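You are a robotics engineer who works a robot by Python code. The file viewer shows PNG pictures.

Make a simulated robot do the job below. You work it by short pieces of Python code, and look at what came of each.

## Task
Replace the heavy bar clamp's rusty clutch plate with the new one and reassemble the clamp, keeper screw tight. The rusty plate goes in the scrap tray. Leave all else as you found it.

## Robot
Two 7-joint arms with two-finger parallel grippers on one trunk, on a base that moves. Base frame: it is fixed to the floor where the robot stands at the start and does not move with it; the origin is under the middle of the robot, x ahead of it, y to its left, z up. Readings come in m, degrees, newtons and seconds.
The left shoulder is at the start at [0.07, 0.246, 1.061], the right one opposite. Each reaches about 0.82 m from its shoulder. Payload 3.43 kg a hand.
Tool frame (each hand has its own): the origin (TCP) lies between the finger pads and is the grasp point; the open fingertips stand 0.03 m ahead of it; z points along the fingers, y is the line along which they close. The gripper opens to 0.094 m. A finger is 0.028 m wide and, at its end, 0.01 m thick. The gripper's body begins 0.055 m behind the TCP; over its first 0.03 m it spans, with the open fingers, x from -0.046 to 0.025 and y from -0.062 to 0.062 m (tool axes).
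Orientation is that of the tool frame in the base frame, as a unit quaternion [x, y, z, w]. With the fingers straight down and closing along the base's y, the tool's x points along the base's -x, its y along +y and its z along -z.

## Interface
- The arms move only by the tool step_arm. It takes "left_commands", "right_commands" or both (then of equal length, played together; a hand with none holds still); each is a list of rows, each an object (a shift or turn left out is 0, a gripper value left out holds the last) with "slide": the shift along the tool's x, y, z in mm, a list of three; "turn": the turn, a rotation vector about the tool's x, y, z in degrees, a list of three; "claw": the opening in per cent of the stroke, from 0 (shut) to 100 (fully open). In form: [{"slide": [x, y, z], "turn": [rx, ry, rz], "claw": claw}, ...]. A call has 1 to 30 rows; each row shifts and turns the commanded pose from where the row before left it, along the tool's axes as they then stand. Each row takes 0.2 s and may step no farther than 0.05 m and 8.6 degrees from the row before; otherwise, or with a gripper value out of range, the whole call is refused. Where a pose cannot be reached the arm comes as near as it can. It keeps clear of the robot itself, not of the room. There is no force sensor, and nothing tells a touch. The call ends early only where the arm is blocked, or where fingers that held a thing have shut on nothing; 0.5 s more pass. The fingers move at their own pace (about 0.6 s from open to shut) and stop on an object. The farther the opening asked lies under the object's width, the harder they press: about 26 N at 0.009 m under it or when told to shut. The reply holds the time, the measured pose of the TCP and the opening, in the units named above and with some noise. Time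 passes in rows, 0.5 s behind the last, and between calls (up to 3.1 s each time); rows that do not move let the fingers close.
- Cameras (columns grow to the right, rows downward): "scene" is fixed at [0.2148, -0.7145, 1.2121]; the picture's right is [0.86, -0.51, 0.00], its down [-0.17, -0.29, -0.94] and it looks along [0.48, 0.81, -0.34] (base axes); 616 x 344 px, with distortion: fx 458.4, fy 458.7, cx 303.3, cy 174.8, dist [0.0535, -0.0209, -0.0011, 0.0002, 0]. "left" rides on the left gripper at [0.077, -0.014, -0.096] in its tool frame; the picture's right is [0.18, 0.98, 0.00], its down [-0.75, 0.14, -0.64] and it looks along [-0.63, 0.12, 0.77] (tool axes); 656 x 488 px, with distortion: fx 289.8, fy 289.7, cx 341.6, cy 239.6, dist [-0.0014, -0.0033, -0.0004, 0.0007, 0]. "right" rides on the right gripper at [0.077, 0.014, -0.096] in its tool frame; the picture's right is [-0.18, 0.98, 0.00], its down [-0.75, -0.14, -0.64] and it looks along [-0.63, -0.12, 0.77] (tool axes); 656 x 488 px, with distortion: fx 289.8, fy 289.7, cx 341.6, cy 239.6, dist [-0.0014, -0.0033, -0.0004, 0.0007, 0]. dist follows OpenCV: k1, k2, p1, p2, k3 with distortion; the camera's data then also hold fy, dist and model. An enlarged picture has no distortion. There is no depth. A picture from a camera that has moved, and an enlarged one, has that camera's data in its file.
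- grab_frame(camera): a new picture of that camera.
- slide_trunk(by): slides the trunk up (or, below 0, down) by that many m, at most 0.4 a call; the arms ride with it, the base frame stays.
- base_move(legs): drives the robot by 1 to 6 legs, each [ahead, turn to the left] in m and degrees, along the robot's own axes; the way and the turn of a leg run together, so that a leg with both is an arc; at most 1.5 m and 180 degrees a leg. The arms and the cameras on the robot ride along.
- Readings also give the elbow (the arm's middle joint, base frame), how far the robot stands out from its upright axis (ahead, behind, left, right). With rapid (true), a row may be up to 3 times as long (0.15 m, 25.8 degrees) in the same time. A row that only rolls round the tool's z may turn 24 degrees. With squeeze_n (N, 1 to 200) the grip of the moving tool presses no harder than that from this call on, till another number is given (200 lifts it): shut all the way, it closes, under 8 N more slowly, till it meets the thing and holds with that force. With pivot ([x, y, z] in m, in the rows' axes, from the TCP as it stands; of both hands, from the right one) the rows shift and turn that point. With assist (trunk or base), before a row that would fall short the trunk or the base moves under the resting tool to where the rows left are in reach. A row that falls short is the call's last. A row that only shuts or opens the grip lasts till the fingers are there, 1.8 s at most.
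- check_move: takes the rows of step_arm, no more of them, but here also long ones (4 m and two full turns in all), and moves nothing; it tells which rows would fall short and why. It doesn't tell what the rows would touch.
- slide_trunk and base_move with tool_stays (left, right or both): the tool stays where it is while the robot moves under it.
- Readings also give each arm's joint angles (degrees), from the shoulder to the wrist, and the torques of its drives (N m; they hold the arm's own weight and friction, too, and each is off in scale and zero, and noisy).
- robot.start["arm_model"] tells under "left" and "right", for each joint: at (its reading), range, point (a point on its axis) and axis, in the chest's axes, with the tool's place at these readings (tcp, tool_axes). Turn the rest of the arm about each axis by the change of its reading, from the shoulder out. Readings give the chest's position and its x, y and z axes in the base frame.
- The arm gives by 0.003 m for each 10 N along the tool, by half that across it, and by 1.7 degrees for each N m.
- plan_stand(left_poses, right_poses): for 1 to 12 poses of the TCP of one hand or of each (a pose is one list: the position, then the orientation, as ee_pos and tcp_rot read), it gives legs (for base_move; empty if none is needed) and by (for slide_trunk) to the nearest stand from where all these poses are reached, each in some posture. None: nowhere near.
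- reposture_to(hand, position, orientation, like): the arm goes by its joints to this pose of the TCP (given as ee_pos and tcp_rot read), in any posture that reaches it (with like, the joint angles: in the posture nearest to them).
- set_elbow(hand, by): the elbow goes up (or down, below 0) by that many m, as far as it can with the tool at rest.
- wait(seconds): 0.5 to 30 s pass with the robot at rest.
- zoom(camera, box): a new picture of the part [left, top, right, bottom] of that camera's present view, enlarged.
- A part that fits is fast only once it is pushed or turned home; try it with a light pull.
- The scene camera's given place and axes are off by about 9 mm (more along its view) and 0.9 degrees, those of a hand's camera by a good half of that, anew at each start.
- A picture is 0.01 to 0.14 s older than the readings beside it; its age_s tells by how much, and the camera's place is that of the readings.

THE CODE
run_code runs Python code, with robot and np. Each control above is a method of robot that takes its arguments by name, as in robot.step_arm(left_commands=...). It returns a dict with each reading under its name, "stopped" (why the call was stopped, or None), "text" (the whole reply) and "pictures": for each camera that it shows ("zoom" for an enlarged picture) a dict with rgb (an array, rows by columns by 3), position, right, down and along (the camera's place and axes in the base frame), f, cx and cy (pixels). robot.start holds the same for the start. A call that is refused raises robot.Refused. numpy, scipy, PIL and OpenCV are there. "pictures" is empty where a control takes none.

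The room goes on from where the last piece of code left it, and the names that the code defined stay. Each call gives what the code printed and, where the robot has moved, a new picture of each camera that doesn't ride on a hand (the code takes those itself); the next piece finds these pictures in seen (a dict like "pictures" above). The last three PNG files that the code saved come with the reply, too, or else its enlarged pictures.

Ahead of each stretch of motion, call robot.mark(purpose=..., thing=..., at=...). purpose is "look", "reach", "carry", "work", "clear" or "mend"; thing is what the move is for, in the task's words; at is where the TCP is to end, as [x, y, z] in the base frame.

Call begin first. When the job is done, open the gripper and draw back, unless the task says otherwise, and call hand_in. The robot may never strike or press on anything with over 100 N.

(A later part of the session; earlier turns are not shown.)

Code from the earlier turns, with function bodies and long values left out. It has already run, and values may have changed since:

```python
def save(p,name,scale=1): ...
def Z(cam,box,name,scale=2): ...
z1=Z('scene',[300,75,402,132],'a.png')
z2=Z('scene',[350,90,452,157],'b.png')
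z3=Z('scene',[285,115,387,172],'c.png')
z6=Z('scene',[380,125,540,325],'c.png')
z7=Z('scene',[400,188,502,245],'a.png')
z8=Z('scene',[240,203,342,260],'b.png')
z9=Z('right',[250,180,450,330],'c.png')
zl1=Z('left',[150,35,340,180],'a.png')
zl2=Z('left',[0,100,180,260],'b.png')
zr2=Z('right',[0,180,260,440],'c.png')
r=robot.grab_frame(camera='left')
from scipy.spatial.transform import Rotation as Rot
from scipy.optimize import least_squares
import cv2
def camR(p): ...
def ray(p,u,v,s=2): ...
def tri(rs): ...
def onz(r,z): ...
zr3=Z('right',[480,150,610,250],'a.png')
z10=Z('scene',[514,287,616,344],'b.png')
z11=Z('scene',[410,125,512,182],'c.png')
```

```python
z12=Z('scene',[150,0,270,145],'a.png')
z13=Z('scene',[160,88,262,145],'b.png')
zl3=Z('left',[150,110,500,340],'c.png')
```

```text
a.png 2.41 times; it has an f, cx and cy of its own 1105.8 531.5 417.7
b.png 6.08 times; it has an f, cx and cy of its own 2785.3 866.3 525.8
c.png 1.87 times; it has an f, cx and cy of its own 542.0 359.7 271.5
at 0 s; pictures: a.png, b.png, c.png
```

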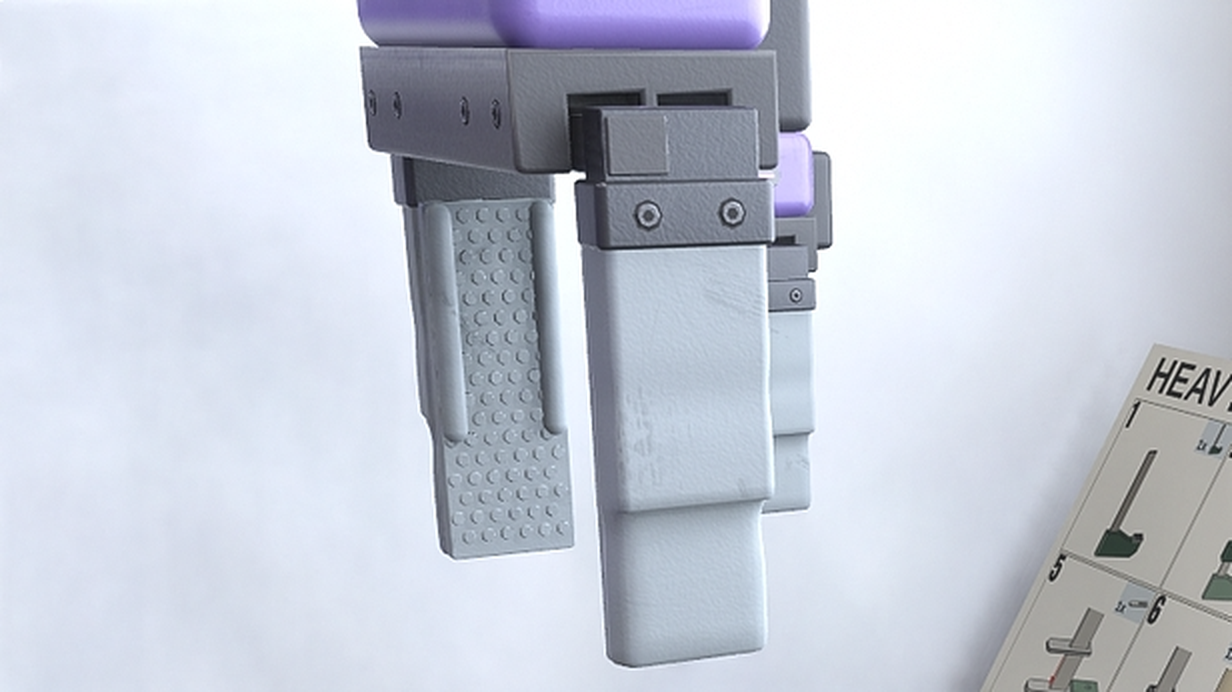

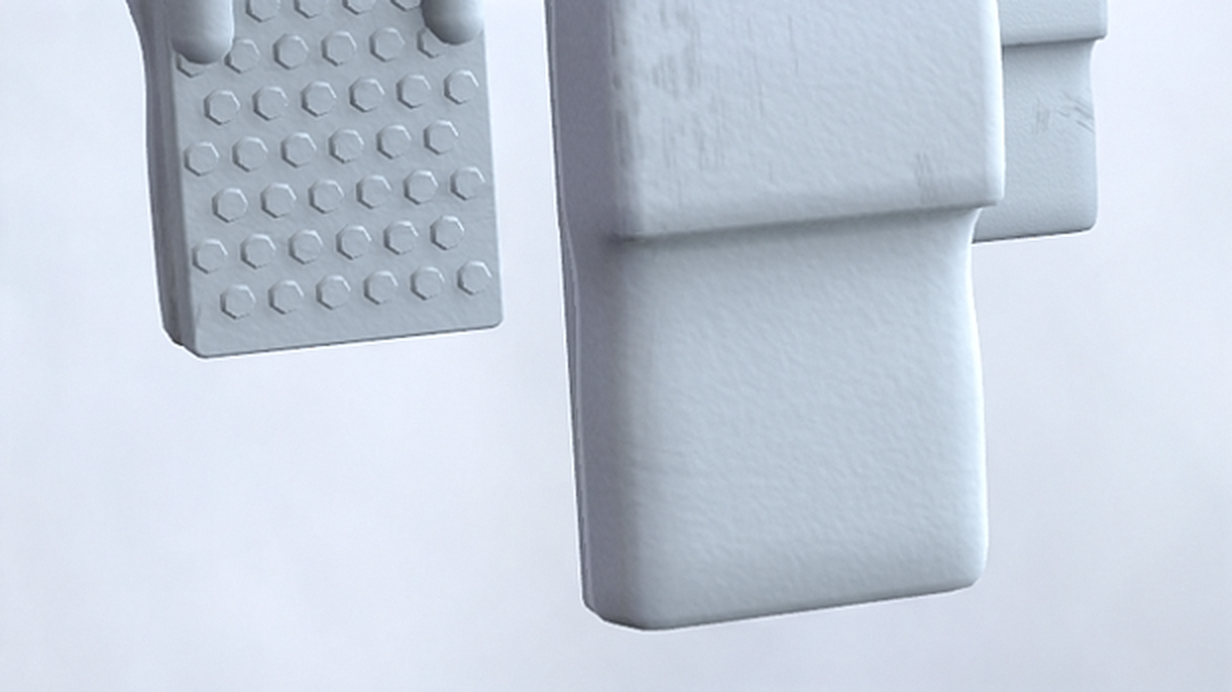

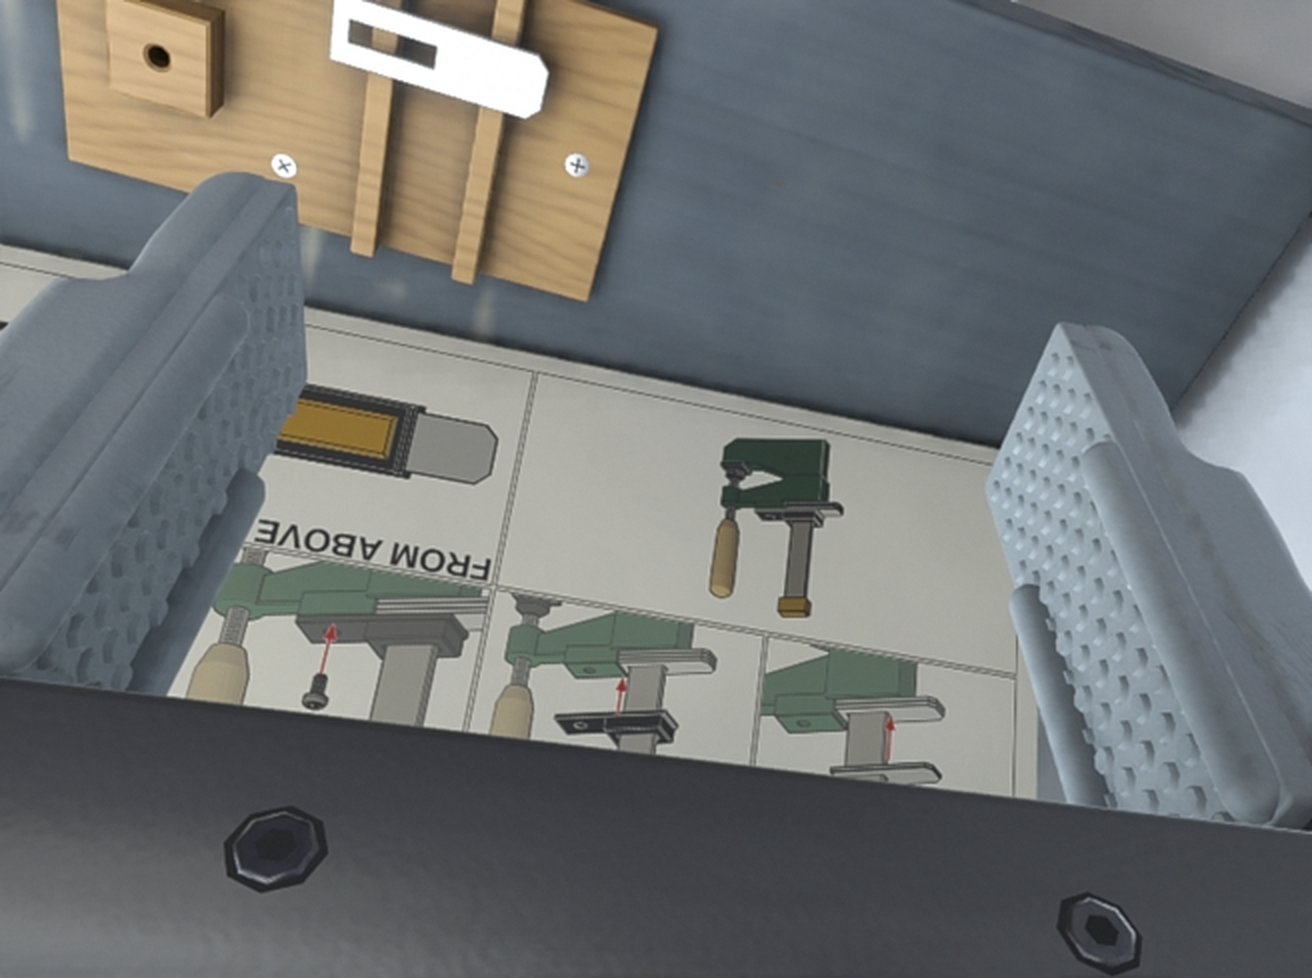

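```python
zl4=Z('left',[190,125,480,260],'a.png')
zr4=Z('right',[200,140,490,290],'b.png')
zr5=Z('right',[430,215,656,345],'c.png')
```

```text
a.png 2.26 times; it has an f, cx and cy of its own 655.0 343.3 350.9
b.png 2.26 times; it has an f, cx and cy of its own 655.0 320.5 299.9
c.png 2.88 times; it has an f, cx and cy of its own 834.5 -254.4 126.7
at 0 s; pictures: a.png, b.png, c.png
```

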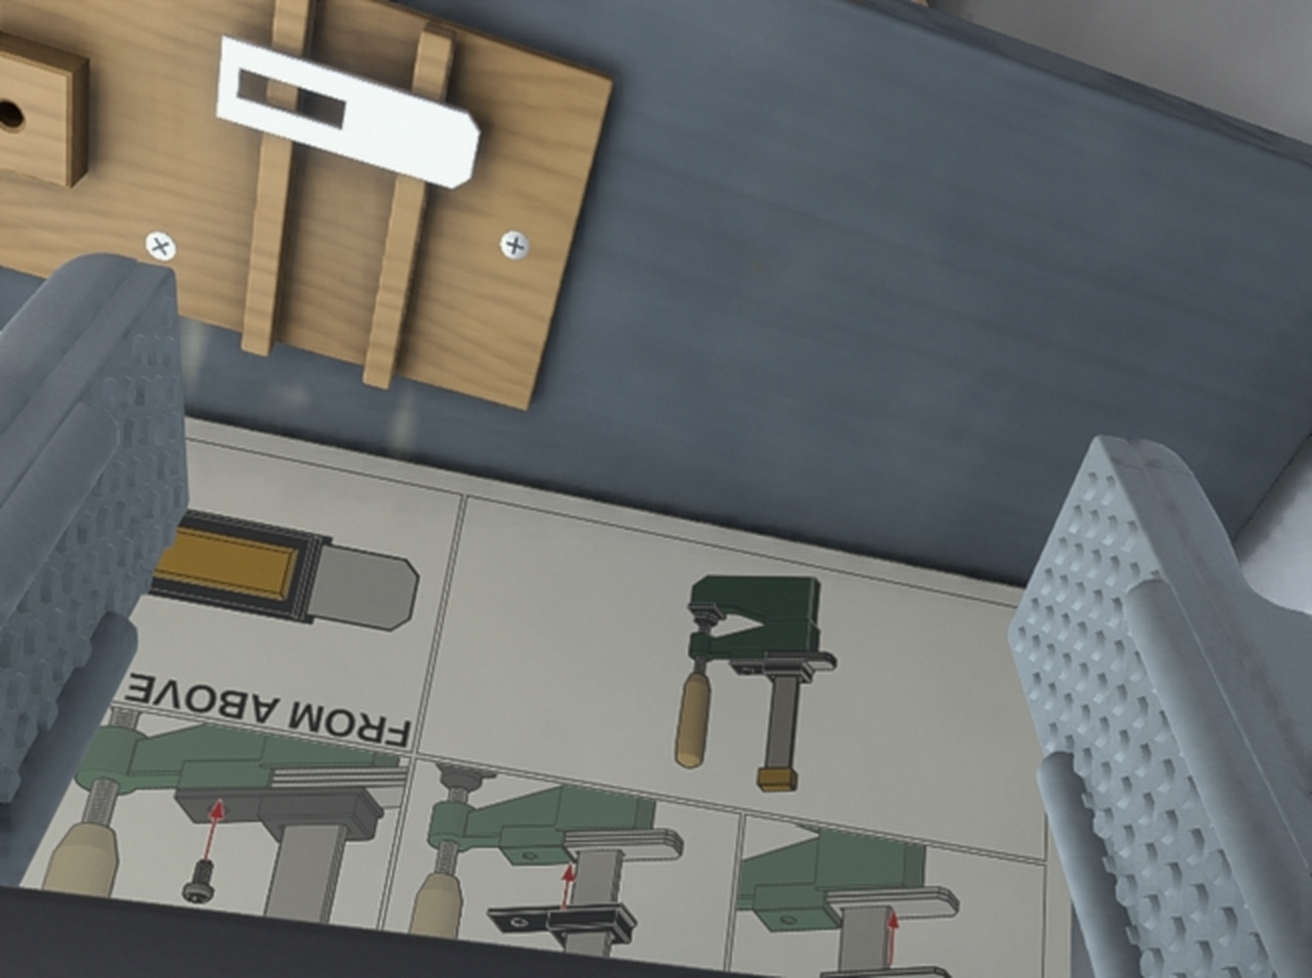

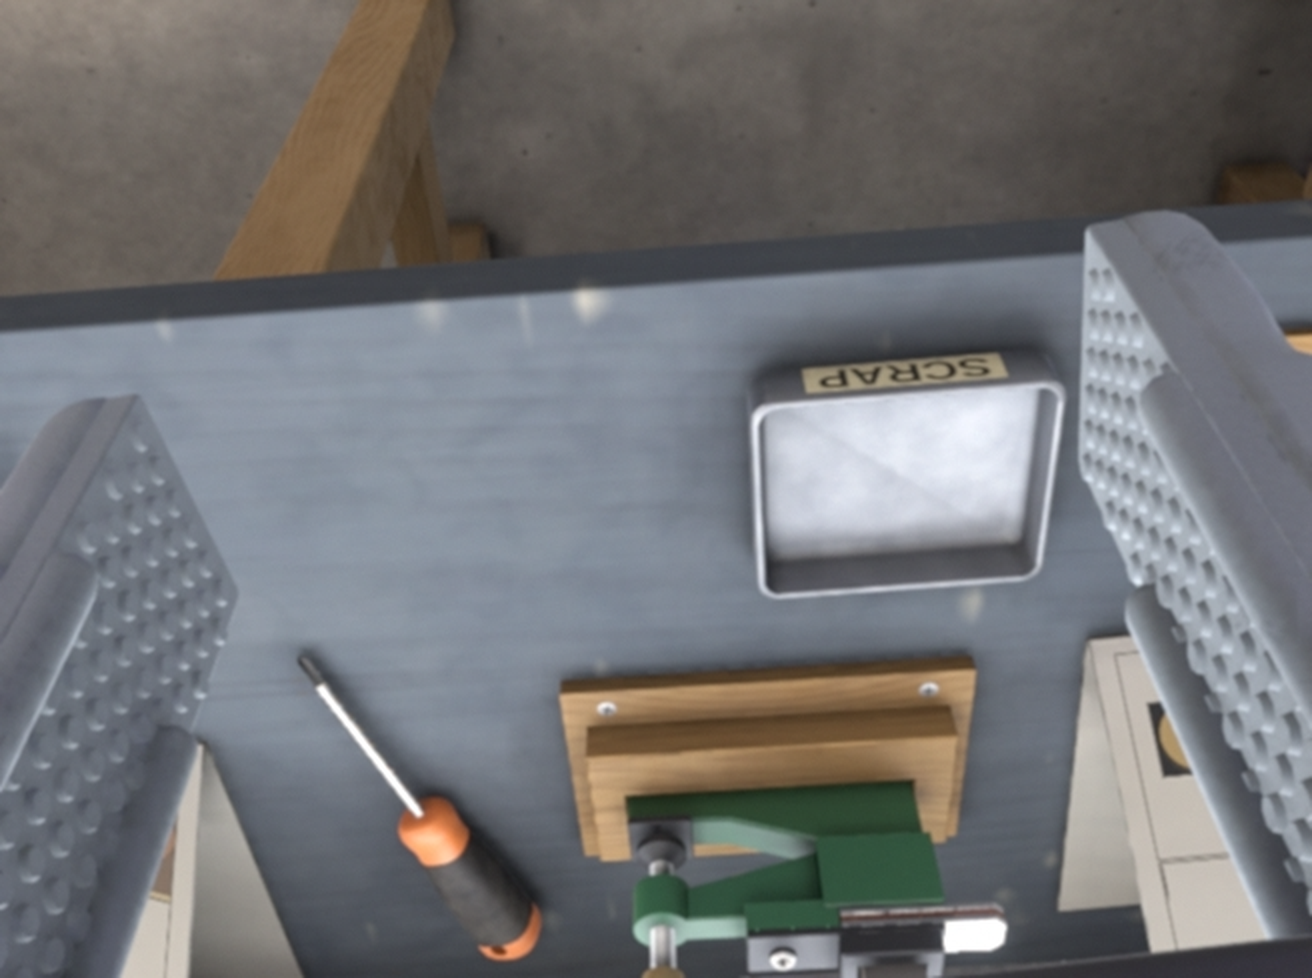

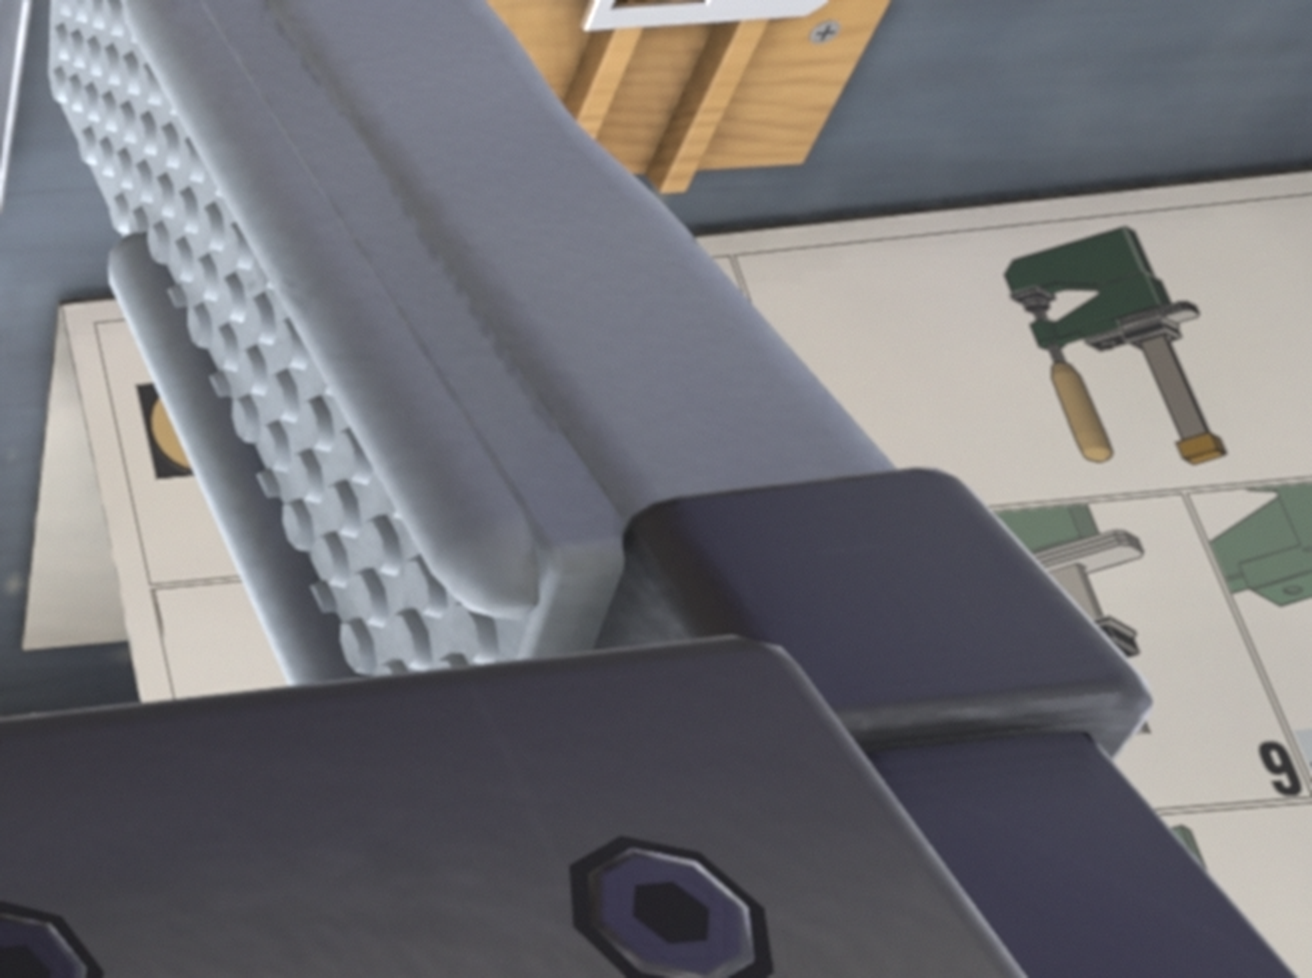

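```python
z14=Z('scene',[345,232,447,289],'a.png')
z15=Z('scene',[430,272,532,329],'b.png')
z16=Z('scene',[195,150,335,228],'c.png')
```

```text
a.png 6.08 times; it has an f, cx and cy of its own 2785.3 -252.4 -345.5
b.png 6.09 times; it has an f, cx and cy of its own 2792.7 -761.9 -585.0
c.png 4.41 times; it has an f, cx and cy of its own 2022.5 476.3 110.6
at 0 s; pictures: a.png, b.png, c.png
```

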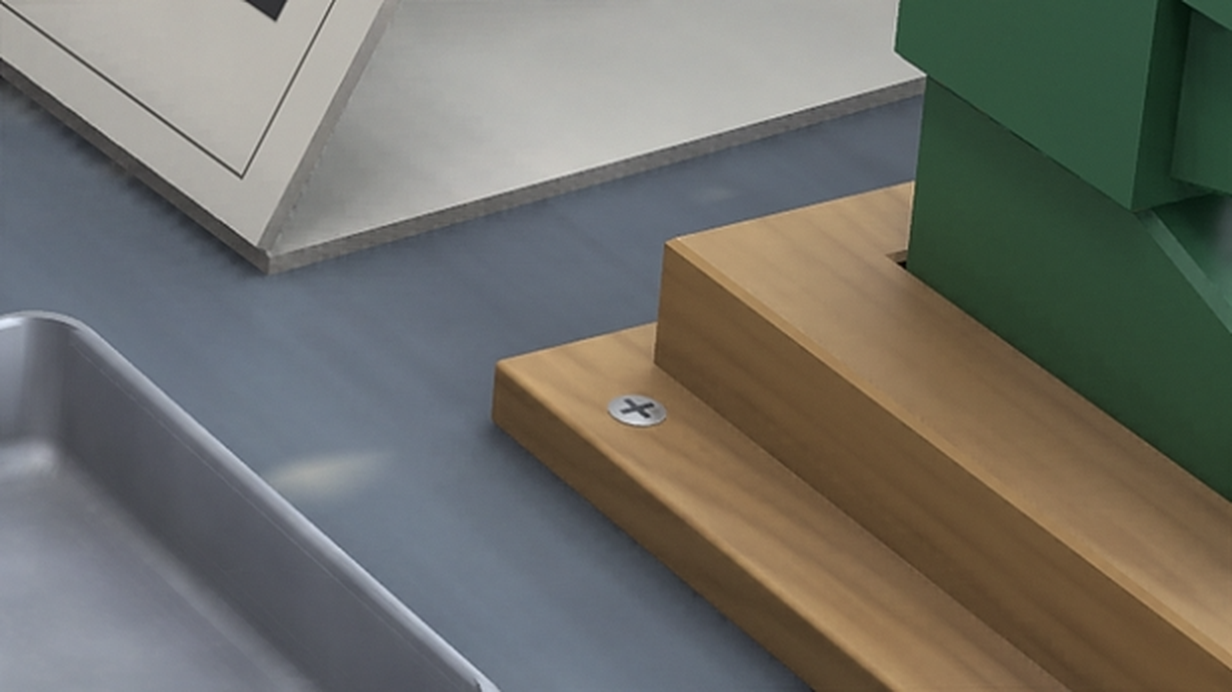

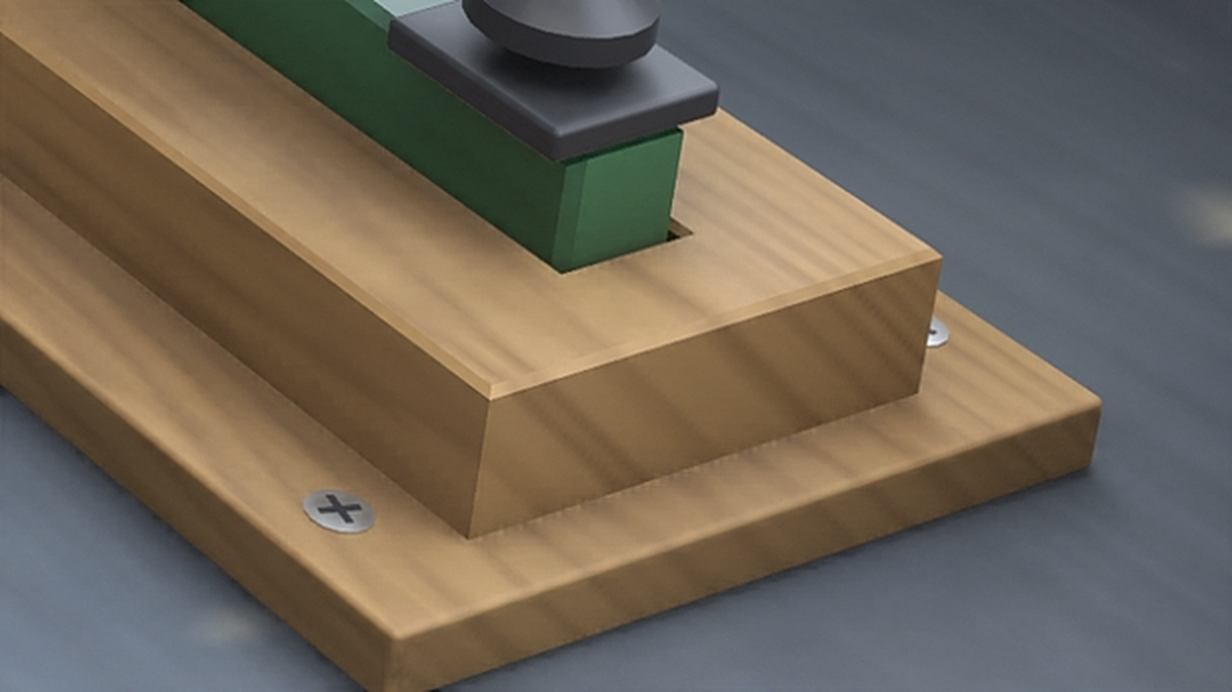

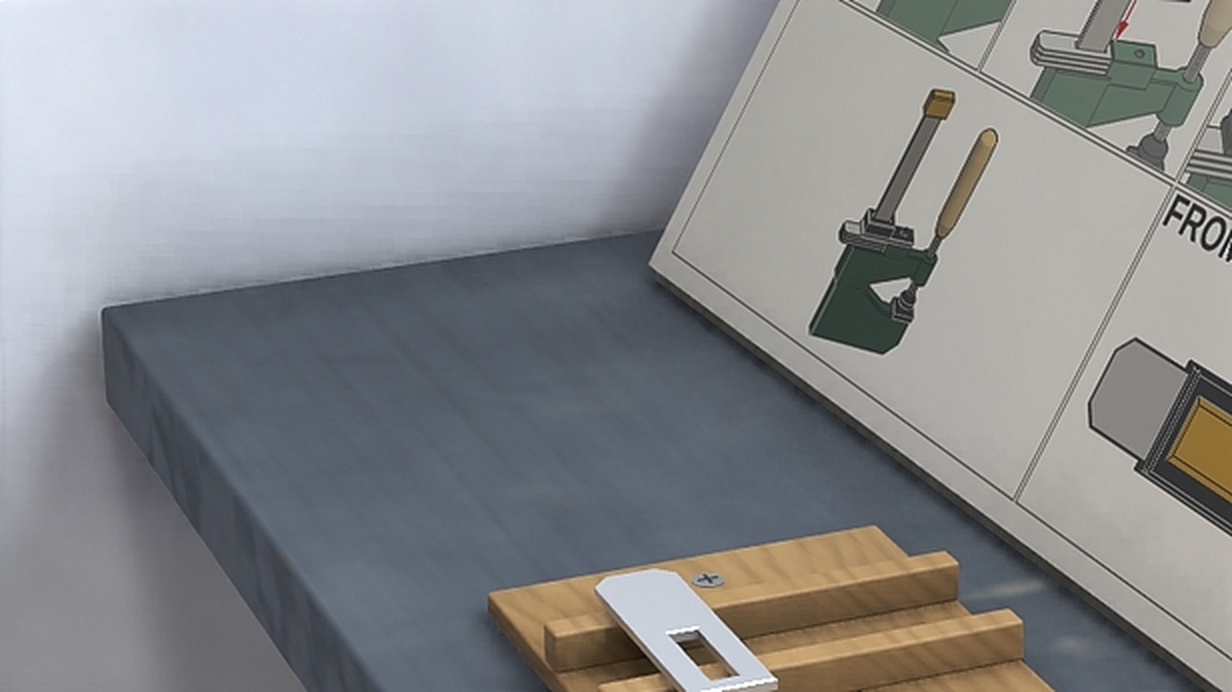

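```python
def nomHE(h):
    s=1 if h=='left' else -1
    a=np.radians(10.6)*s; p=np.radians(40.05)
    right=np.array([np.sin(a),np.cos(a),0]); hor=np.array([-np.cos(a),np.sin(a),0])
    along=hor*np.sin(p)+np.array([0,0,np.cos(p)]); down=np.cross(along,right)
    return np.stack([right,down,along],1),np.array([0.077,-0.014*s,-0.096])
NOM={h:nomHE(h) for h in('left','right')}
def toolpose_from_pic(p,h):
    Rn,tn=NOM[h]; R=camR(p)@Rn.T; return R,np.array(p['position'])-R@tn
for h,p in(('left',zl1),('right',z9)):
    R,t=toolpose_from_pic(p,h); print(h,t,Rot.from_matrix(R).as_quat())
VIEWS={}   # name -> (hand,R,t,opening)
OBS=[]     # (view or 'S', point, nx, ny, sigma)
def addview(n,h,p,op,rd=None):
    R,t=toolpose_from_pic(p,h)
    if rd is not None: t=(t+np.array(rd[h+'_ee_pos']))/2
    VIEWS[n]=(h,R,t,op)
def nrm(p,u,v,s=2):
    u=(u+.5)/s-.5; v=(v+.5)/s-.5
    return (u-p['cx'])/p['f'],(v-p['cy'])/p['f']
def ob(view,p,pts,s=2,sig=1.5):
    for n,uv in pts.items():
        sg=uv[2] if len(uv)>2 else sig
        OBS.append((view,n,*nrm(p,uv[0],uv[1],s),sg/s/p['f']))
addview('L0','left',zl1,.094,robot.start); addview('R0','right',z9,.094,robot.start)
ob('S',z8,dict(hole=(740,398.5),hs1=(820,348),hs2=(429,153),np1=(404,314,2.5),np2=(524,291,2.5),hbFR=(525,655,3),hbBR=(1133,519,3),hbFL=(129,173,3),hbBL=(659,80,3)))
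ob('L0',zl1,dict(hole=(301,507),hs1=(527,701),hs2=(1052,700),np1=(619,389,2),np2=(610,510,2),hbFR=(96,95,2.5),hbBR=(142,688,2.5),hbFL=(1196,457,2.5),hbBL=(1071,944,2.5)))
ob('R0',zr3,dict(hs2=(928,500),np1=(561,391,2.5),np2=(521,498,2.5),hbFL=(1152,232,2.5),hbBL=(890,721,2.5)))
ob('S',z14,dict(ssL=(637,409),bdR=(243,177),sbFL=(654,362,2),jawFLb=(895,52,2.5),jawFRb=(1133,211,2.5)))
ob('S',z15,dict(ssR=(339,509),sbFR=(470,539,2),stFR=(490,399,2.5),stBR=(942,258,2.5)))
ob('L0',zl2,dict(ssL=(540,353),bdR=(915,390),sbFL=(604,407,2),jawFLb=(381,597,2.5),jawFRb=(108,537,2.5)))
ob('R0',z9,dict(ssL=(1016,517),ssR=(552,545),sbFL=(1046,541,2),sbFR=(525,572,2),stFR=(524,611,2.5),stBR=(545,763,2.5),jawFLb=(1017,723,2.5),jawFRb=(855,731,2.5),ks=(806,907,2),bdR=(1282,465),sdh=(397,892,2.5)))
ob('S',z7,dict(ks=(692,412,3)))
ob('S',z10,dict(sdh=(757,202,5)))
ob('S',z16,dict(bdM=(1016,501),bdM2=(1175,186,2),bdL=(672,252)))
ob('L0',zl4,dict(bdM=(465,495),bdM2=(415,755),bd56=(742,813)))
ob('R0',zr5,dict(bdM=(733,256),bd56=(1186,493),bdR=(96,322)))
ob('S',z3,dict(bd56=(259,517,2)))
# pad corners: name '@view:ab'  a: x sign, b: y sign
ob('L0',zl4,{'@L0:+-':(174,267,2.5),'@L0:--':(189,507,2.5),'@L0:++':(1096,434,2.5),'@L0:-+':(1006,637,2.5)})
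ob('R0',zr4,{'@R0:+-':(137,394,2.5),'@R0:--':(240,596,2.5),'@R0:++':(1085,227,2.5),'@R0:-+':(1079,468,3)})
ob('S',z13,{'@R0:++':(200,359,3),'@R0:-+':(504,326,3)})
PTS={}; CONS=[]
def samez(*ns,s=1e-4):
    for n in ns[1:]: CONS.append(((ns[0],n),lambda a,b,s=s:[(a[2]-b[2])/s]))
samez('hs1','hs2');samez('hbFR','hbBR','hbFL','hbBL');samez('ssL','ssR');samez('sbFL','sbFR');samez('stFR','stBR');samez('np1','np2')
CONS.append((('hbFR','hbBR','hbFL','hbBL'),lambda a,b,c,d:list((a+d-b-c)[:2]/2e-4)+[np.dot(b-a,c-a)/np.linalg.norm(c-a)/2e-4]))
CAL={'S':np.zeros(6),'left':np.zeros(6),'right':np.zeros(6),'pad':np.zeros(3)}; DV={}
SR0=camR(z8); St0=np.array(z8['position'])
rv=lambda v:cv2.Rodrigues(np.asarray(v,float))[0]
VSIG={}
def viewpose(n,DV_=None):
    h,R,t,op=VIEWS[n]; d=(DV_ or DV).get(n,np.zeros(6)); return rv(d[3:])@R,t+d[:3]
def campose(n,C=None,DV_=None):
    C=C or CAL
    if n=='S': return SR0@rv(C['S'][3:]),St0+SR0@C['S'][:3]
    h=VIEWS[n][0]; R,t=viewpose(n,DV_); Rn,tn=NOM[h]
    return R@Rn@rv(C[h][3:]),t+R@(tn+C[h][:3])
def padpt(n,C,DV_):
    v,s=n[1:].split(':'); R,t=viewpose(v,DV_); op=VIEWS[v][3]
    sx=1 if s[0]=='+' else -1; sy=1 if s[1]=='+' else -1
    return t+R@np.array([sx*(.014+C['pad'][0]),sy*(op/2+C['pad'][1]),.03+C['pad'][2]])
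def BA(verbose=True,thr=2.0):
    cnt={}
    for o in OBS:
        if o[1][0]!='@': cnt.setdefault(o[1],set()).add(o[0])
    names=[n for n in cnt if len(cnt[n])>1]
    obs=[o for o in OBS if o[1][0]=='@' or o[1] in names]
    for n in names:
        if n not in PTS:
            rs=[]
            for o in obs:
                if o[1]==n:
                    R,t=campose(o[0]); d=R@np.array([o[2],o[3],1]); rs.append((t,d/np.linalg.norm(d)))
            PTS[n]=tri(rs)[0]
    vs=[v for v in VIEWS if any(o[0]==v or o[1].startswith('@'+v+':') for o in obs)]
    x0=np.concatenate([CAL['S'],CAL['left'],CAL['right'],CAL['pad']]+[DV.get(v,np.zeros(6)) for v in vs]+[PTS[n] for n in names])
    def unpack(x):
        C={'S':x[:6],'left':x[6:12],'right':x[12:18],'pad':x[18:21]};k=21
        D={v:x[k+6*i:k+6*i+6] for i,v in enumerate(vs)};k+=6*len(vs)
        P={n:x[k+3*i:k+3*i+3] for i,n in enumerate(names)}
        return C,D,P
    def res(x):
        C,D,P=unpack(x); cp={v:campose(v,C,D) for v in vs+['S']}; out=[]
        for v,n,a,b,sg in obs:
            X=padpt(n,C,D) if n[0]=='@' else P[n]
            R,t=cp[v]; q=R.T@(X-t); out+= [(q[0]/q[2]-a)/sg,(q[1]/q[2]-b)/sg]
        out+=list(C['S']/np.array([.006,.006,.01,.01,.01,.01]))
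        for h in('left','right'): out+=list(C[h]/np.array([.0035]*3+[.006]*3))
        out+=list(C['pad']/np.array([.0007,.0007,.0005]))
        for v in vs:
            sp,sr=VSIG.get(v,(.0006,.001)); out+=list(D[v]/np.array([sp]*3+[sr]*3))
        for ns,f in CONS:
            if all(n in P for n in ns): out+=f(*[P[n] for n in ns])
        return np.array(out)
    s=least_squares(res,x0,x_scale=1e-3,loss='soft_l1',f_scale=2.5,max_nfev=40)
    C,D,P=unpack(s.x); CAL.update(C); DV.update(D); PTS.update(P)
    cov=np.linalg.inv(s.jac.T@s.jac); sC,sD,sP=unpack(np.sqrt(np.diag(cov)))
    r=res(s.x); print('rms',np.sqrt(np.mean(r[:2*len(obs)]**2)),'cost',s.cost)
    for i,o in enumerate(obs):
        if np.hypot(r[2*i],r[2*i+1])>thr: print('  big',o[0],o[1],r[2*i:2*i+2].round(1))
    for k in C: print(k,(C[k][:3]*1e3).round(2),np.degrees(C[k][3:]).round(2),'+-',(sC[k][:3]*1e3).round(2),np.degrees(sC[k][3:]).round(2))
    for v in vs: print(v,(D[v][:3]*1e3).round(2),np.degrees(D[v][3:]).round(2))
    if verbose:
        for n in names:
            if verbose is True or n in verbose: print(n,P[n],(sP[n]*1e3).round(1))
BA()
```

```text
left [0.5467 0.1015 1.0753] [-0.0002  1.      0.0005  0.0003]
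right [ 0.3641 -0.2774  1.1321] [-0.0005  1.      0.0002  0.0001]
rms 0.39113244185344487 cost 19.014652446467643
S [-1.15  0.26 14.91] [ 0.26  0.17 -0.28] +- [1.37 1.22 2.7 ] [0.12 0.13 0.14]
left [-3.65  5.13 -0.1 ] [-0.29  0.47 -0.21] +- [0.77 0.58 1.12] [0.25 0.19 0.1 ]
right [-3.25  1.7   7.36] [0.22 0.17 0.33] +- [0.63 0.4  1.03] [0.16 0.12 0.09]
pad [-0.11  1.12 -0.13] [] +- [0.13 0.37 0.5 ] []
L0 [-0.    0.05 -0.08] [ 0.01 -0.01  0.01]
R0 [-0.01 -0.09  0.1 ] [ 0.01  0.   -0.01]
hole [ 0.6069 -0.0542  0.8206] [1.5 0.7 1.7]
hs1 [ 0.6404 -0.0228  0.807 ] [1.6 0.8 1.9]
hs2 [0.6212 0.0747 0.807 ] [1.6 1.  1.9]
np1 [ 0.5778 -0.0007  0.8192] [1.4 0.8 1.7]
np2 [ 0.5978 -0.0028  0.8192] [1.4 0.8 1.7]
hbFR [ 0.5539 -0.0833  0.8062] [1.4 0.8 1.8]
hbBR [ 0.6521 -0.0942  0.8062] [1.7 0.8 1.8]
hbFL [0.5738 0.0947 0.8062] [1.5 1.  1.8]
hbBL [0.6719 0.0838 0.8062] [1.8 1.  1.8]
ssL [ 0.6998 -0.2103  0.8109] [1.9 0.9 2. ]
bdR [ 0.6929 -0.1323  0.8119] [1.9 0.8 1.9]
sbFL [ 0.7111 -0.2015  0.8105] [2.  0.9 2. ]
jawFLb [ 0.7324 -0.22    0.8612] [2.  1.  1.9]
jawFRb [ 0.7274 -0.2675  0.8609] [2.  1.  1.9]
ssR [ 0.6846 -0.3491  0.8109] [1.9 1.2 2. ]
sbFR [ 0.6939 -0.36    0.8105] [2.  1.3 2. ]
stFR [ 0.6942 -0.3596  0.8287] [2.1 1.3 2.1]
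stBR [ 0.7631 -0.3676  0.8287] [2.5 1.4 2.1]
ks [ 0.7368 -0.2871  0.9131] [2.2 1.1 1.8]
sdh [ 0.8183 -0.4312  0.8315] [3.  1.8 2.4]
bdM [0.7024 0.0682 0.8119] [2.  1.1 2.1]
bdM2 [0.7462 0.0665 0.8864] [2.1 1.  1.8]
bd56 [0.7509 0.1662 0.8878] [2.4 1.5 2. ]
at 0 s; pictures: none, as the robot has not moved
```

```python
def cray(view,p,u,v,s=2):
    R,t=campose(view); d=R@np.array([*nrm(p,u,v,s),1]); return t,d/np.linalg.norm(d)
def onplane(r,p0,n): o,d=r; return o+d*np.dot(p0-o,n)/np.dot(d,n)
def proj(view,p,X,s=2):
    R,t=campose(view); q=(np.atleast_2d(X)-t)@R
    return np.stack([(q[:,0]/q[:,2]*p['f']+p['cx']+.5)*s-.5,(q[:,1]/q[:,2]*p['f']+p['cy']+.5)*s-.5],1)
def setframe():
    global U,W,EZ,O,YAW
    d=(PTS['ssL']-PTS['ssR'])+(PTS['sbFL']-PTS['sbFR']); d[2]=0; U=d/np.linalg.norm(d); EZ=np.array([0,0,1.]); W=np.cross(U,EZ); O=PTS['ks'].copy(); O[2]=0
    YAW=np.degrees(np.arctan2(W[1],W[0])); print('yaw',YAW,'O',O)
setframe()
def loc(X): X=X-O; return (np.array([X@W,X@U,X[2]])*1e3).round(1)
def glob(w,u,z): return O+(W*w+U*u+EZ*z)/1e3
def sym(view,p,a,b):
    # pair of points mirrored in the clamp's mid plane
    ra,rb=cray(view,p,*a),cray(view,p,*b)
    M=np.eye(3)-2*np.outer(W,W); rb=(O+M@(rb[0]-O),M@rb[1]); x,e=tri([ra,rb]); return loc(x),e
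print('keeper flange end top',sym('S',z7,(693,509),(840,477)))
print('keeper flange end bot',sym('S',z7,(692,531),(838,497)))
print('keeper block top R',sym('S',z7,(503,321),(645,293)))
print('cap R top',sym('S',z11,(497,175),(588,165)),'bot',sym('S',z11,(483,302),(573,291)))
def onw(view,p,uv,w): return loc(onplane(cray(view,p,*uv),O+W*w/1e3,W))
for n,p,uv,w in [('keeper blockL top',z7,(298,203),-11),('keeper flangeL top',z7,(281,266),-11),('flangeL bot',z7,(279,286),-11),('blockR bot',z7,(498,385),-11),
  ('plates R top',z7,(488,414),-10),('1/2',z7,(486,433),-10),('2/3',z7,(484,452),-10),('bot',z7,(482,471),-10),('plates L top',z7,(187,232),-10),('L 1/2',z7,(185,250),-10),('L 2/3',z7,(183,270),-10),('L bot',z7,(181,288),-10),
  ('bar L',z7,(389,214),-2.5),('bar R',z7,(520,284),-2.5),('bar RB',z7,(545,279),2.5),('bar L top',z11,(350,259),-2.5),('bar RB top',z11,(515,304),2.5),('cap L top',z11,(313,113),-7),('capL bot',z11,(301,235),-7),('cap top',z11,(452,127),0),('handle top',z11,(985,545),0),('handle bot',z7,(987,565),0),('handle L',z7,(897,430),0),('handle R',z7,(1118,460),0),('screw L',z7,(644,430),0),('screw R',z7,(737,438),0)]:
    print(n,onw('S',p,uv,w))
zt=0.7985
print('plate',[loc(onz(cray('L0',zl1,*uv),0.8192)) for uv in[(619,389),(610,510),(983,503),(1000,534),(990,600),(960,616),(645,437),(641,481),(802,486),(798,528)]])
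print('rails',[loc(onz(cray('L0',zl1,*uv),0.8162)) for uv in[(700,313),(745,325),(646,854),(688,864),(916,385),(961,397),(827,904),(866,914)]])
print('tray',[loc(onz(cray('R0',z9,*uv),zt+.025)) for uv in[(762,110),(1213,73),(1178,355),(772,386)]])
print('sd',[loc(onz(cray('R0',z9,*uv),zt+.015)) for uv in[(110,470),(283,697),(425,890)]])
print('table edge',[onz(cray('R0',zr4,*uv),zt) for uv in[(0,330),(600,283),(1080,250)]],onz(cray('S',z16,103,308),zt))
print('table edge loc',[loc(onz(cray('R0',zr4,*uv),zt)) for uv in[(0,330),(600,283),(1080,250)]],loc(onz(cray('S',z16,103,308),zt)))
print('table back',loc(onz(cray('S',z10,690,0),zt)),loc(onz(cray('S',z10,1231,305),zt)))
n=np.cross(PTS['bdM']-PTS['bdR'],PTS['bdM2']-PTS['bdM'])
print('board top R',loc(onplane(cray('S',z2,1075,102),PTS['bdM'],n)),'top L',loc(onplane(cray('S',z1,252,0),PTS['bdM'],n)),'bottom R',loc(onz(cray('S',z14,268,272),zt)))
print('board2 corner',loc(onz(cray('R0',zr2,945,340),zt)),loc(onz(cray('R0',zr2,1027,538),zt)),'block',loc(onz(cray('R0',zr2,745,90),zt)))
print('hole',loc(PTS['hole']))
zr6=Z('right',[200,40,620,200],'a.png')
z17=Z('scene',[340,0,616,230],'b.png')
```

```text
yaw -6.227706325411342 O [ 0.7368 -0.2871  0.    ]
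keeper flange end top (array([-11.4, -13.8, 908.5]), [np.float64(0.1), np.float64(0.1)])
keeper flange end bot (array([-11.4, -14. , 905.8]), [np.float64(0.0), np.float64(0.0)])
keeper block top R (array([-11.3,  21.7, 918.4]), [np.float64(0.1), np.float64(0.1)])
cap R top (array([  -6.9,   25.1, 1034.3]), [np.float64(0.1), np.float64(0.1)]) bot (array([  -6.9,   25. , 1018.6]), [np.float64(0.1), np.float64(0.1)])
keeper blockL top [-11.   61.9 918.6]
keeper flangeL top [-11.   63.9 908.8]
flangeL bot [-11.   63.9 905.9]
blockR bot [-11.   21.6 909.7]
plates R top [-10.   23.9 904.6]
1/2 [-10.   23.8 901.9]
2/3 [-10.   23.8 899.3]
bot [-10.   23.8 896.7]
plates L top [-10.   84.5 905.3]
L 1/2 [-10.   84.5 902.6]
L 2/3 [-10.   84.6 899.7]
L bot [-10.   84.6 897. ]
bar L [ -2.5  54.1 918.6]
bar R [ -2.5  29.  919. ]
bar RB [  2.5  30.  918.3]
bar L top [  -2.5   53.6 1016.1]
bar RB top [   2.5   29.7 1016.1]
cap L top [  -7.    57.9 1034.2]
capL bot [  -7.    57.7 1018.6]
cap top [  -0.    41.1 1035.7]
handle top [  -0.   -48.  1010.1]
handle bot [ -0.  -48.1 914.8]
handle L [ -0.  -32.2 924.9]
handle R [  0.  -63.9 935.1]
screw L [ -0.    7.4 907.6]
screw R [  0.   -7.9 913.2]
plate [array([-189. ,  267.5,  819.2]), array([-169.1,  267.5,  819.2]), array([-189.2,  328.5,  819.2]), array([-185. ,  332.3,  819.2]), array([-173.5,  332.9,  819.2]), array([-169.1,  328.3,  819.2]), array([-182.8,  272.3,  819.2]), array([-175.4,  272.2,  819.2]), array([-182.8,  298.5,  819.2]), array([-175.7,  298.8,  819.2])]
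rails [array([-203.6,  278.5,  816.2]), array([-204. ,  285.7,  816.2]), array([-104.8,  278.3,  816.2]), array([-105.1,  286.4,  816.2]), array([-203.4,  314. ,  816.2]), array([-203.8,  321.6,  816.2]), array([-104.6,  313.5,  816.2]), array([-104.7,  321.2,  816.2])]
tray [array([-201.3,   -0.9,  823.5]), array([-202.7,  107.7,  823.5]), array([-115.1,  109.5,  823.5]), array([-113.3,   -0.3,  823.5])]
sd [array([ -89.1, -192.3,  813.5]), array([  13.5, -160.8,  813.5]), array([ 121.5, -129.3,  813.5])]
table edge [array([ 0.4698, -0.5258,  0.7985]), array([ 0.4924, -0.3121,  0.7985]), array([ 0.5115, -0.1476,  0.7985])] [0.5671 0.3409 0.7985]
table edge loc [array([-239.6, -266.2,  798.5]), array([-240.3,  -51.3,  798.5]), array([-239.2,  114.3,  798.5])] [-236.9  605.9  798.5]
table back [179.2 -71.1 798.5] [ 179.2 -142.5  798.5]
board top R [  87.9  150.3 1063.8] top L [  58.7  570.6 1058.1] bottom R [-58.6 143.7 798.5]
board2 corner [ -26.4 -255.3  798.5] [ 166.4 -256.   798.5] block [-196.5 -299.1  798.5]
hole [-154.5  217.4  820.6]
a.png 1.55 times; it has an f, cx and cy of its own 450.4 220.8 407.7
b.png 1.52 times; it has an f, cx and cy of its own 696.0 147.6 262.7
at 0 s; pictures: a.png, b.png
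```

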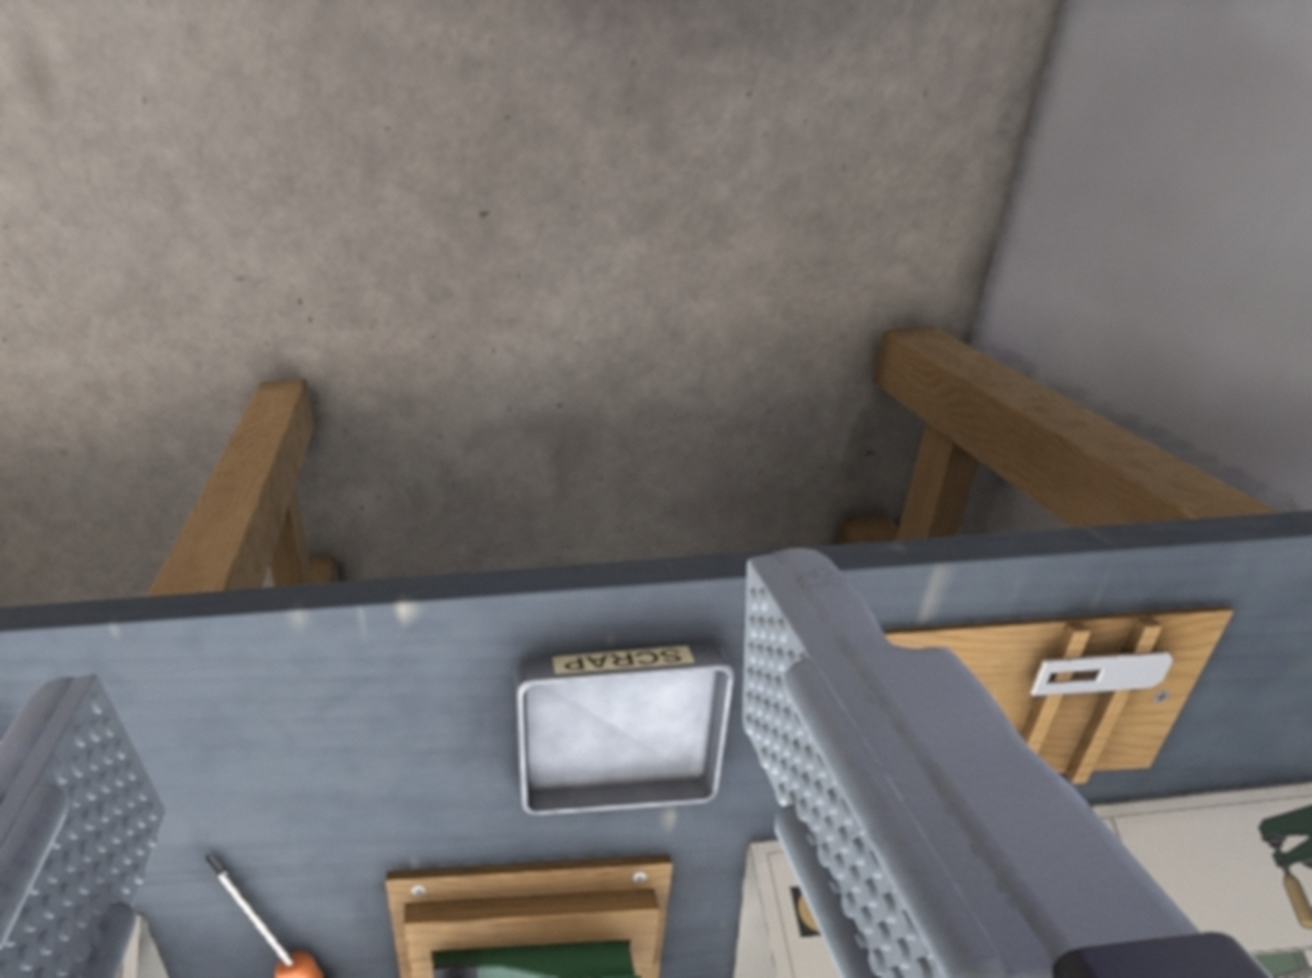

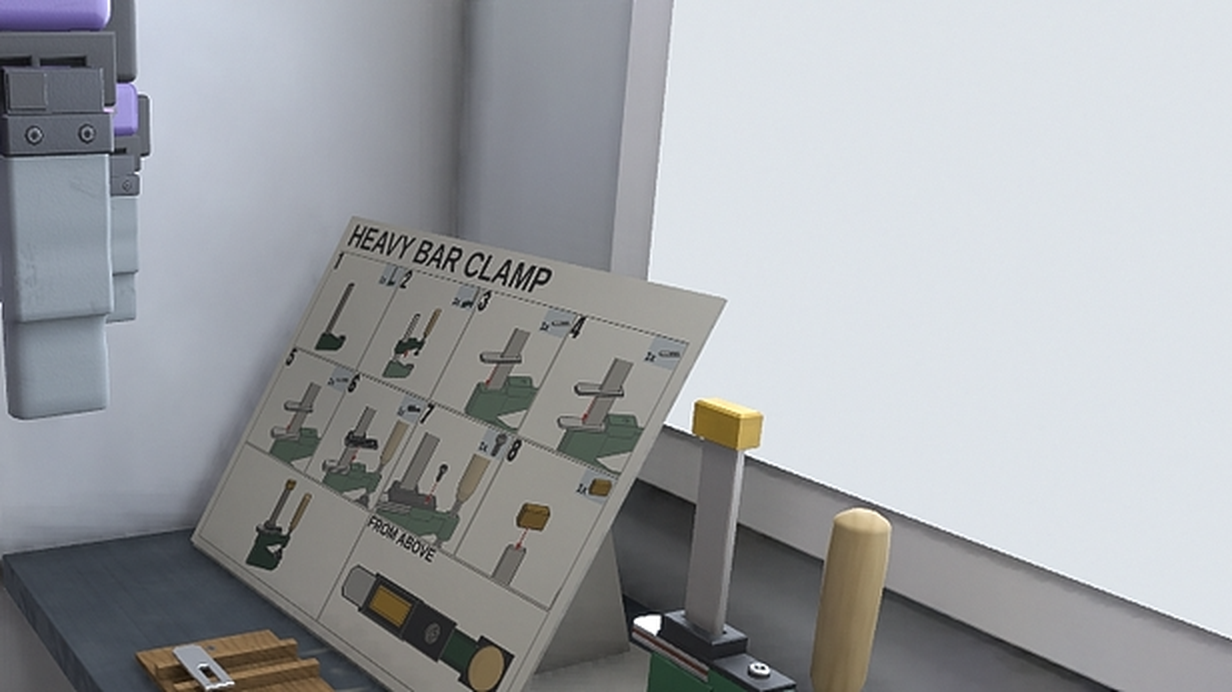

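```python
print('legs',[loc(onz(cray('R0',zr6,*uv),0)) for uv in[(262,383),(305,380),(885,335),(940,329)]])
AM=robot.start['arm_model']
def fk(h,q,full=False):
    m=AM[h]; R=np.eye(3); t=np.zeros(3); P=[];A=[]
    for i in range(7):
        p=np.array(m['point'][i]); a=np.array(m['axis'][i]); a=a/np.linalg.norm(a)
        P.append(R@p+t);A.append(R@a)
        Ri=rv(a*np.radians(q[i]-m['at'][i])); t=t+R@(p-Ri@p); R=R@Ri
    T=R@np.array(m['tcp'])+t; RR=R@np.array(m['tool_axes']).T
    return (RR,T,np.array(P),np.array(A)) if full else (RR,T)
def ik(h,R,t,q0,it=60,center=0.0):
    q=np.array(q0,float); rg=np.array(AM[h]['range'])
    for k in range(it):
        RR,T,P,A=fk(h,q,True)
        e=np.r_[t-T,0.2*Rot.from_matrix(R@RR.T).as_rotvec()]
        J=np.r_[np.cross(A,T-P).T,0.2*A.T]
        Ji=J.T@np.linalg.inv(J@J.T+1e-5*np.eye(6)); dq=Ji@e
        if center and k<it-6:
            g=np.exp(-(q-rg[:,0])/15)-np.exp(-(rg[:,1]-q)/15)
            dq+=(np.eye(7)-Ji@J)@g*center
        elif np.linalg.norm(e)<2e-5: break
        dq=np.degrees(dq); dq*=min(1,15/max(1e-9,np.abs(dq).max())); q=np.clip(q+dq,rg[:,0],rg[:,1])
    return q,np.linalg.norm(e),np.minimum(q-rg[:,0],rg[:,1]-q)
Rz=lambda a:rv([0,0,np.radians(a)]); Ry=lambda a:rv([0,np.radians(a),0]); Rx=lambda a:rv([np.radians(a),0,0])
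RD=np.diag([-1.,1,-1])
def ori(yaw=0,tilt=0):  # yaw rel. bench; tilt>0: hand leans to its camera side
    return Rz(YAW+yaw)@RD@Ry(-tilt)
def tochest(st,R,t):
    w,u,hd,z=st; C=Rz(YAW+hd); c=glob(w,u,z); return C.T@R,C.T@(t-c)
q0={h:np.array(AM[h]['at']) for h in AM}
tasks=[('sd','right',ori(17),glob(45,-151,830)),('cap','right',ori(90),glob(0,41,1052)),('plate','right',ori(90),glob(0,84,933)),('plateup','right',ori(90),glob(0,84,1075)),('new','right',ori(90),glob(-179,328,846)),('drive','left',ori(0),glob(0,0,1090))]
for st in [(-500,130,0,1160),(-470,140,0,1160),(-450,150,0,1160),(-470,100,8,1160),(-470,200,-8,1160),(-470,250,-15,1160),(-450,280,-22,1160)]:
    print(st)
    for n,h,R,t in tasks:
        q,e,m=ik(h,*tochest(st,R,t),q0[h],center=.5); print('  ',n,q.round(0),round(e*1e3,1),m[:6].min().round(0),fk(h,q,True)[2][3].round(2))
print(loc(np.zeros(3)))
```

```text
legs [array([-156.7, -265.3,    0. ]), array([-155.9, -210.9,    0. ]), array([-150.1,  505.2,    0. ]), array([-151.5,  570.7,    0. ])]
(-500, 130, 0, 1160)
   sd [ 97.  46.  57.  86. -62. -74.  41.] 0.0 58.0 [ 0.29 -0.44  0.01]
   cap [ 112.   31.   76.   95.  -38. -104.    4.] 0.0 49.0 [ 0.32 -0.37  0.09]
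   plate [ 98.  24.  74.  92. -55. -92.   4.] 0.0 47.0 [ 0.34 -0.34  0.03]
   plateup [ 114.   23.   78.   90.  -34. -107.    7.] 0.0 46.0 [ 0.33 -0.33  0.11]
   new [  68.  -16.   86.   77.  -77. -106.   38.] 0.0 7.0 [ 0.32 -0.14 -0.1 ]
   drive [ 110.  -12.   83.   54.  -30. -114.  102.] 0.0 11.0 [0.33 0.16 0.09]
(-470, 140, 0, 1160)
   sd [ 99.  52.  55.  94. -65. -73.  43.] 0.0 50.0 [ 0.27 -0.46  0.02]
   cap [ 113.   35.   76.  104.  -39. -104.    8.] 0.0 40.0 [ 0.3  -0.39  0.09]
   plate [100.  28.  73. 101. -56. -91.   8.] 0.0 43.0 [ 0.34 -0.36  0.04]
   plateup [ 115.   28.   78.   98.  -35. -106.   11.] 0.0 46.0 [ 0.32 -0.35  0.11]
   new [  67.  -14.   85.   84.  -77. -108.   44.] 0.0 9.0 [ 0.32 -0.15 -0.11]
   drive [ 112.  -10.   83.   61.  -30. -112.  106.] 0.0 13.0 [0.33 0.16 0.1 ]
(-450, 150, 0, 1160)
   sd [101.  56.  53.  99. -68. -73.  44.] 0.0 45.0 [ 0.25 -0.47  0.02]
   cap [ 114.   39.   77.  109.  -39. -104.   10.] 0.0 35.0 [ 0.29 -0.41  0.09]
   plate [101.  31.  72. 107. -57. -91.  10.] 0.0 37.0 [ 0.33 -0.37  0.04]
   plateup [ 116.   31.   79.  104.  -35. -106.   13.] 0.0 40.0 [ 0.31 -0.37  0.11]
   new [  66.  -13.   85.   90.  -78. -110.   49.] 0.0 10.0 [ 0.32 -0.15 -0.11]
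   drive [ 112.  -11.   84.   64.  -30. -111.  109.] 0.0 12.0 [0.33 0.16 0.1 ]
(-470, 100, 8, 1160)
   sd [103.  61.  51. 103. -70. -73.  51.] 0.0 41.0 [ 0.23 -0.49  0.02]
   cap [ 115.   41.   76.  108.  -39. -105.   16.] 0.0 36.0 [ 0.29 -0.41  0.09]
   plate [102.  32.  71. 105. -57. -90.  15.] 0.0 39.0 [ 0.33 -0.38  0.04]
   plateup [ 116.   33.   78.  102.  -35. -106.   18.] 0.0 42.0 [ 0.31 -0.38  0.11]
   new [  69.  -14.   86.   81.  -76. -106.   47.] 0.0 9.0 [ 0.33 -0.15 -0.1 ]
   drive [ 111.  -14.   85.   59.  -30. -112.  101.] 0.0 9.0 [0.33 0.15 0.1 ]
(-470, 200, -8, 1160)
   sd [ 95.  44.  59.  82. -61. -75.  32.] 0.0 62.0 [ 0.3  -0.43  0.01]
   cap [ 113.   33.   77.   99.  -39. -105.   -2.] 0.0 45.0 [ 0.31 -0.38  0.09]
   plate [ 99.  26.  74.  97. -56. -92.  -1.] 0.0 47.0 [ 0.34 -0.35  0.03]
   plateup [ 114.   26.   78.   95.  -35. -106.    2.] 0.0 49.0 [ 0.32 -0.34  0.11]
   new [  67.  -11.   84.   92.  -77. -109.   41.] 0.0 12.0 [ 0.33 -0.16 -0.11]
   drive [ 111.  -11.   82.   55.  -30. -113.  111.] 0.0 12.0 [0.33 0.16 0.09]
(-470, 250, -15, 1160)
   sd [ 91.  35.  63.  69. -57. -78.  21.] 0.0 58.0 [ 0.32 -0.39 -0.01]
   cap [ 111.   29.   77.   92.  -38. -105.  -11.] 0.0 52.0 [ 0.32 -0.36  0.09]
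   plate [ 98.  23.  75.  92. -55. -93.  -9.] 0.0 46.0 [ 0.35 -0.33  0.03]
   plateup [ 113.   22.   79.   89.  -35. -107.   -6.] 0.0 45.0 [ 0.33 -0.33  0.1 ]
   new [  68.   -8.   83.   97.  -77. -108.   36.] 0.0 15.0 [ 0.33 -0.18 -0.11]
   drive [ 110.  -12.   81.   50.  -29. -114.  113.] 0.0 11.0 [0.33 0.16 0.09]
(-450, 280, -22, 1160)
   sd [ 88.  27.  66.  61. -56. -80.  16.] 0.0 50.0 [ 0.34 -0.35 -0.02]
   cap [ 110.   24.   78.   90.  -38. -105.  -16.] 0.0 47.0 [ 0.33 -0.34  0.09]
   plate [ 96.  19.  77.  91. -56. -94. -13.] 0.0 42.0 [ 0.35 -0.31  0.03]
   plateup [ 113.   18.   80.   88.  -34. -107.  -11.] 0.0 41.0 [ 0.33 -0.31  0.1 ]
   new [  66.   -8.   83.  101.  -78. -111.   35.] 0.0 15.0 [ 0.33 -0.18 -0.12]
   drive [ 112.   -6.   78.   57.  -28. -111.  119.] 0.0 17.0 [0.34 0.19 0.1 ]
[-763.6  205.5    0. ]
at 0 s; pictures: none, as the robot has not moved
```

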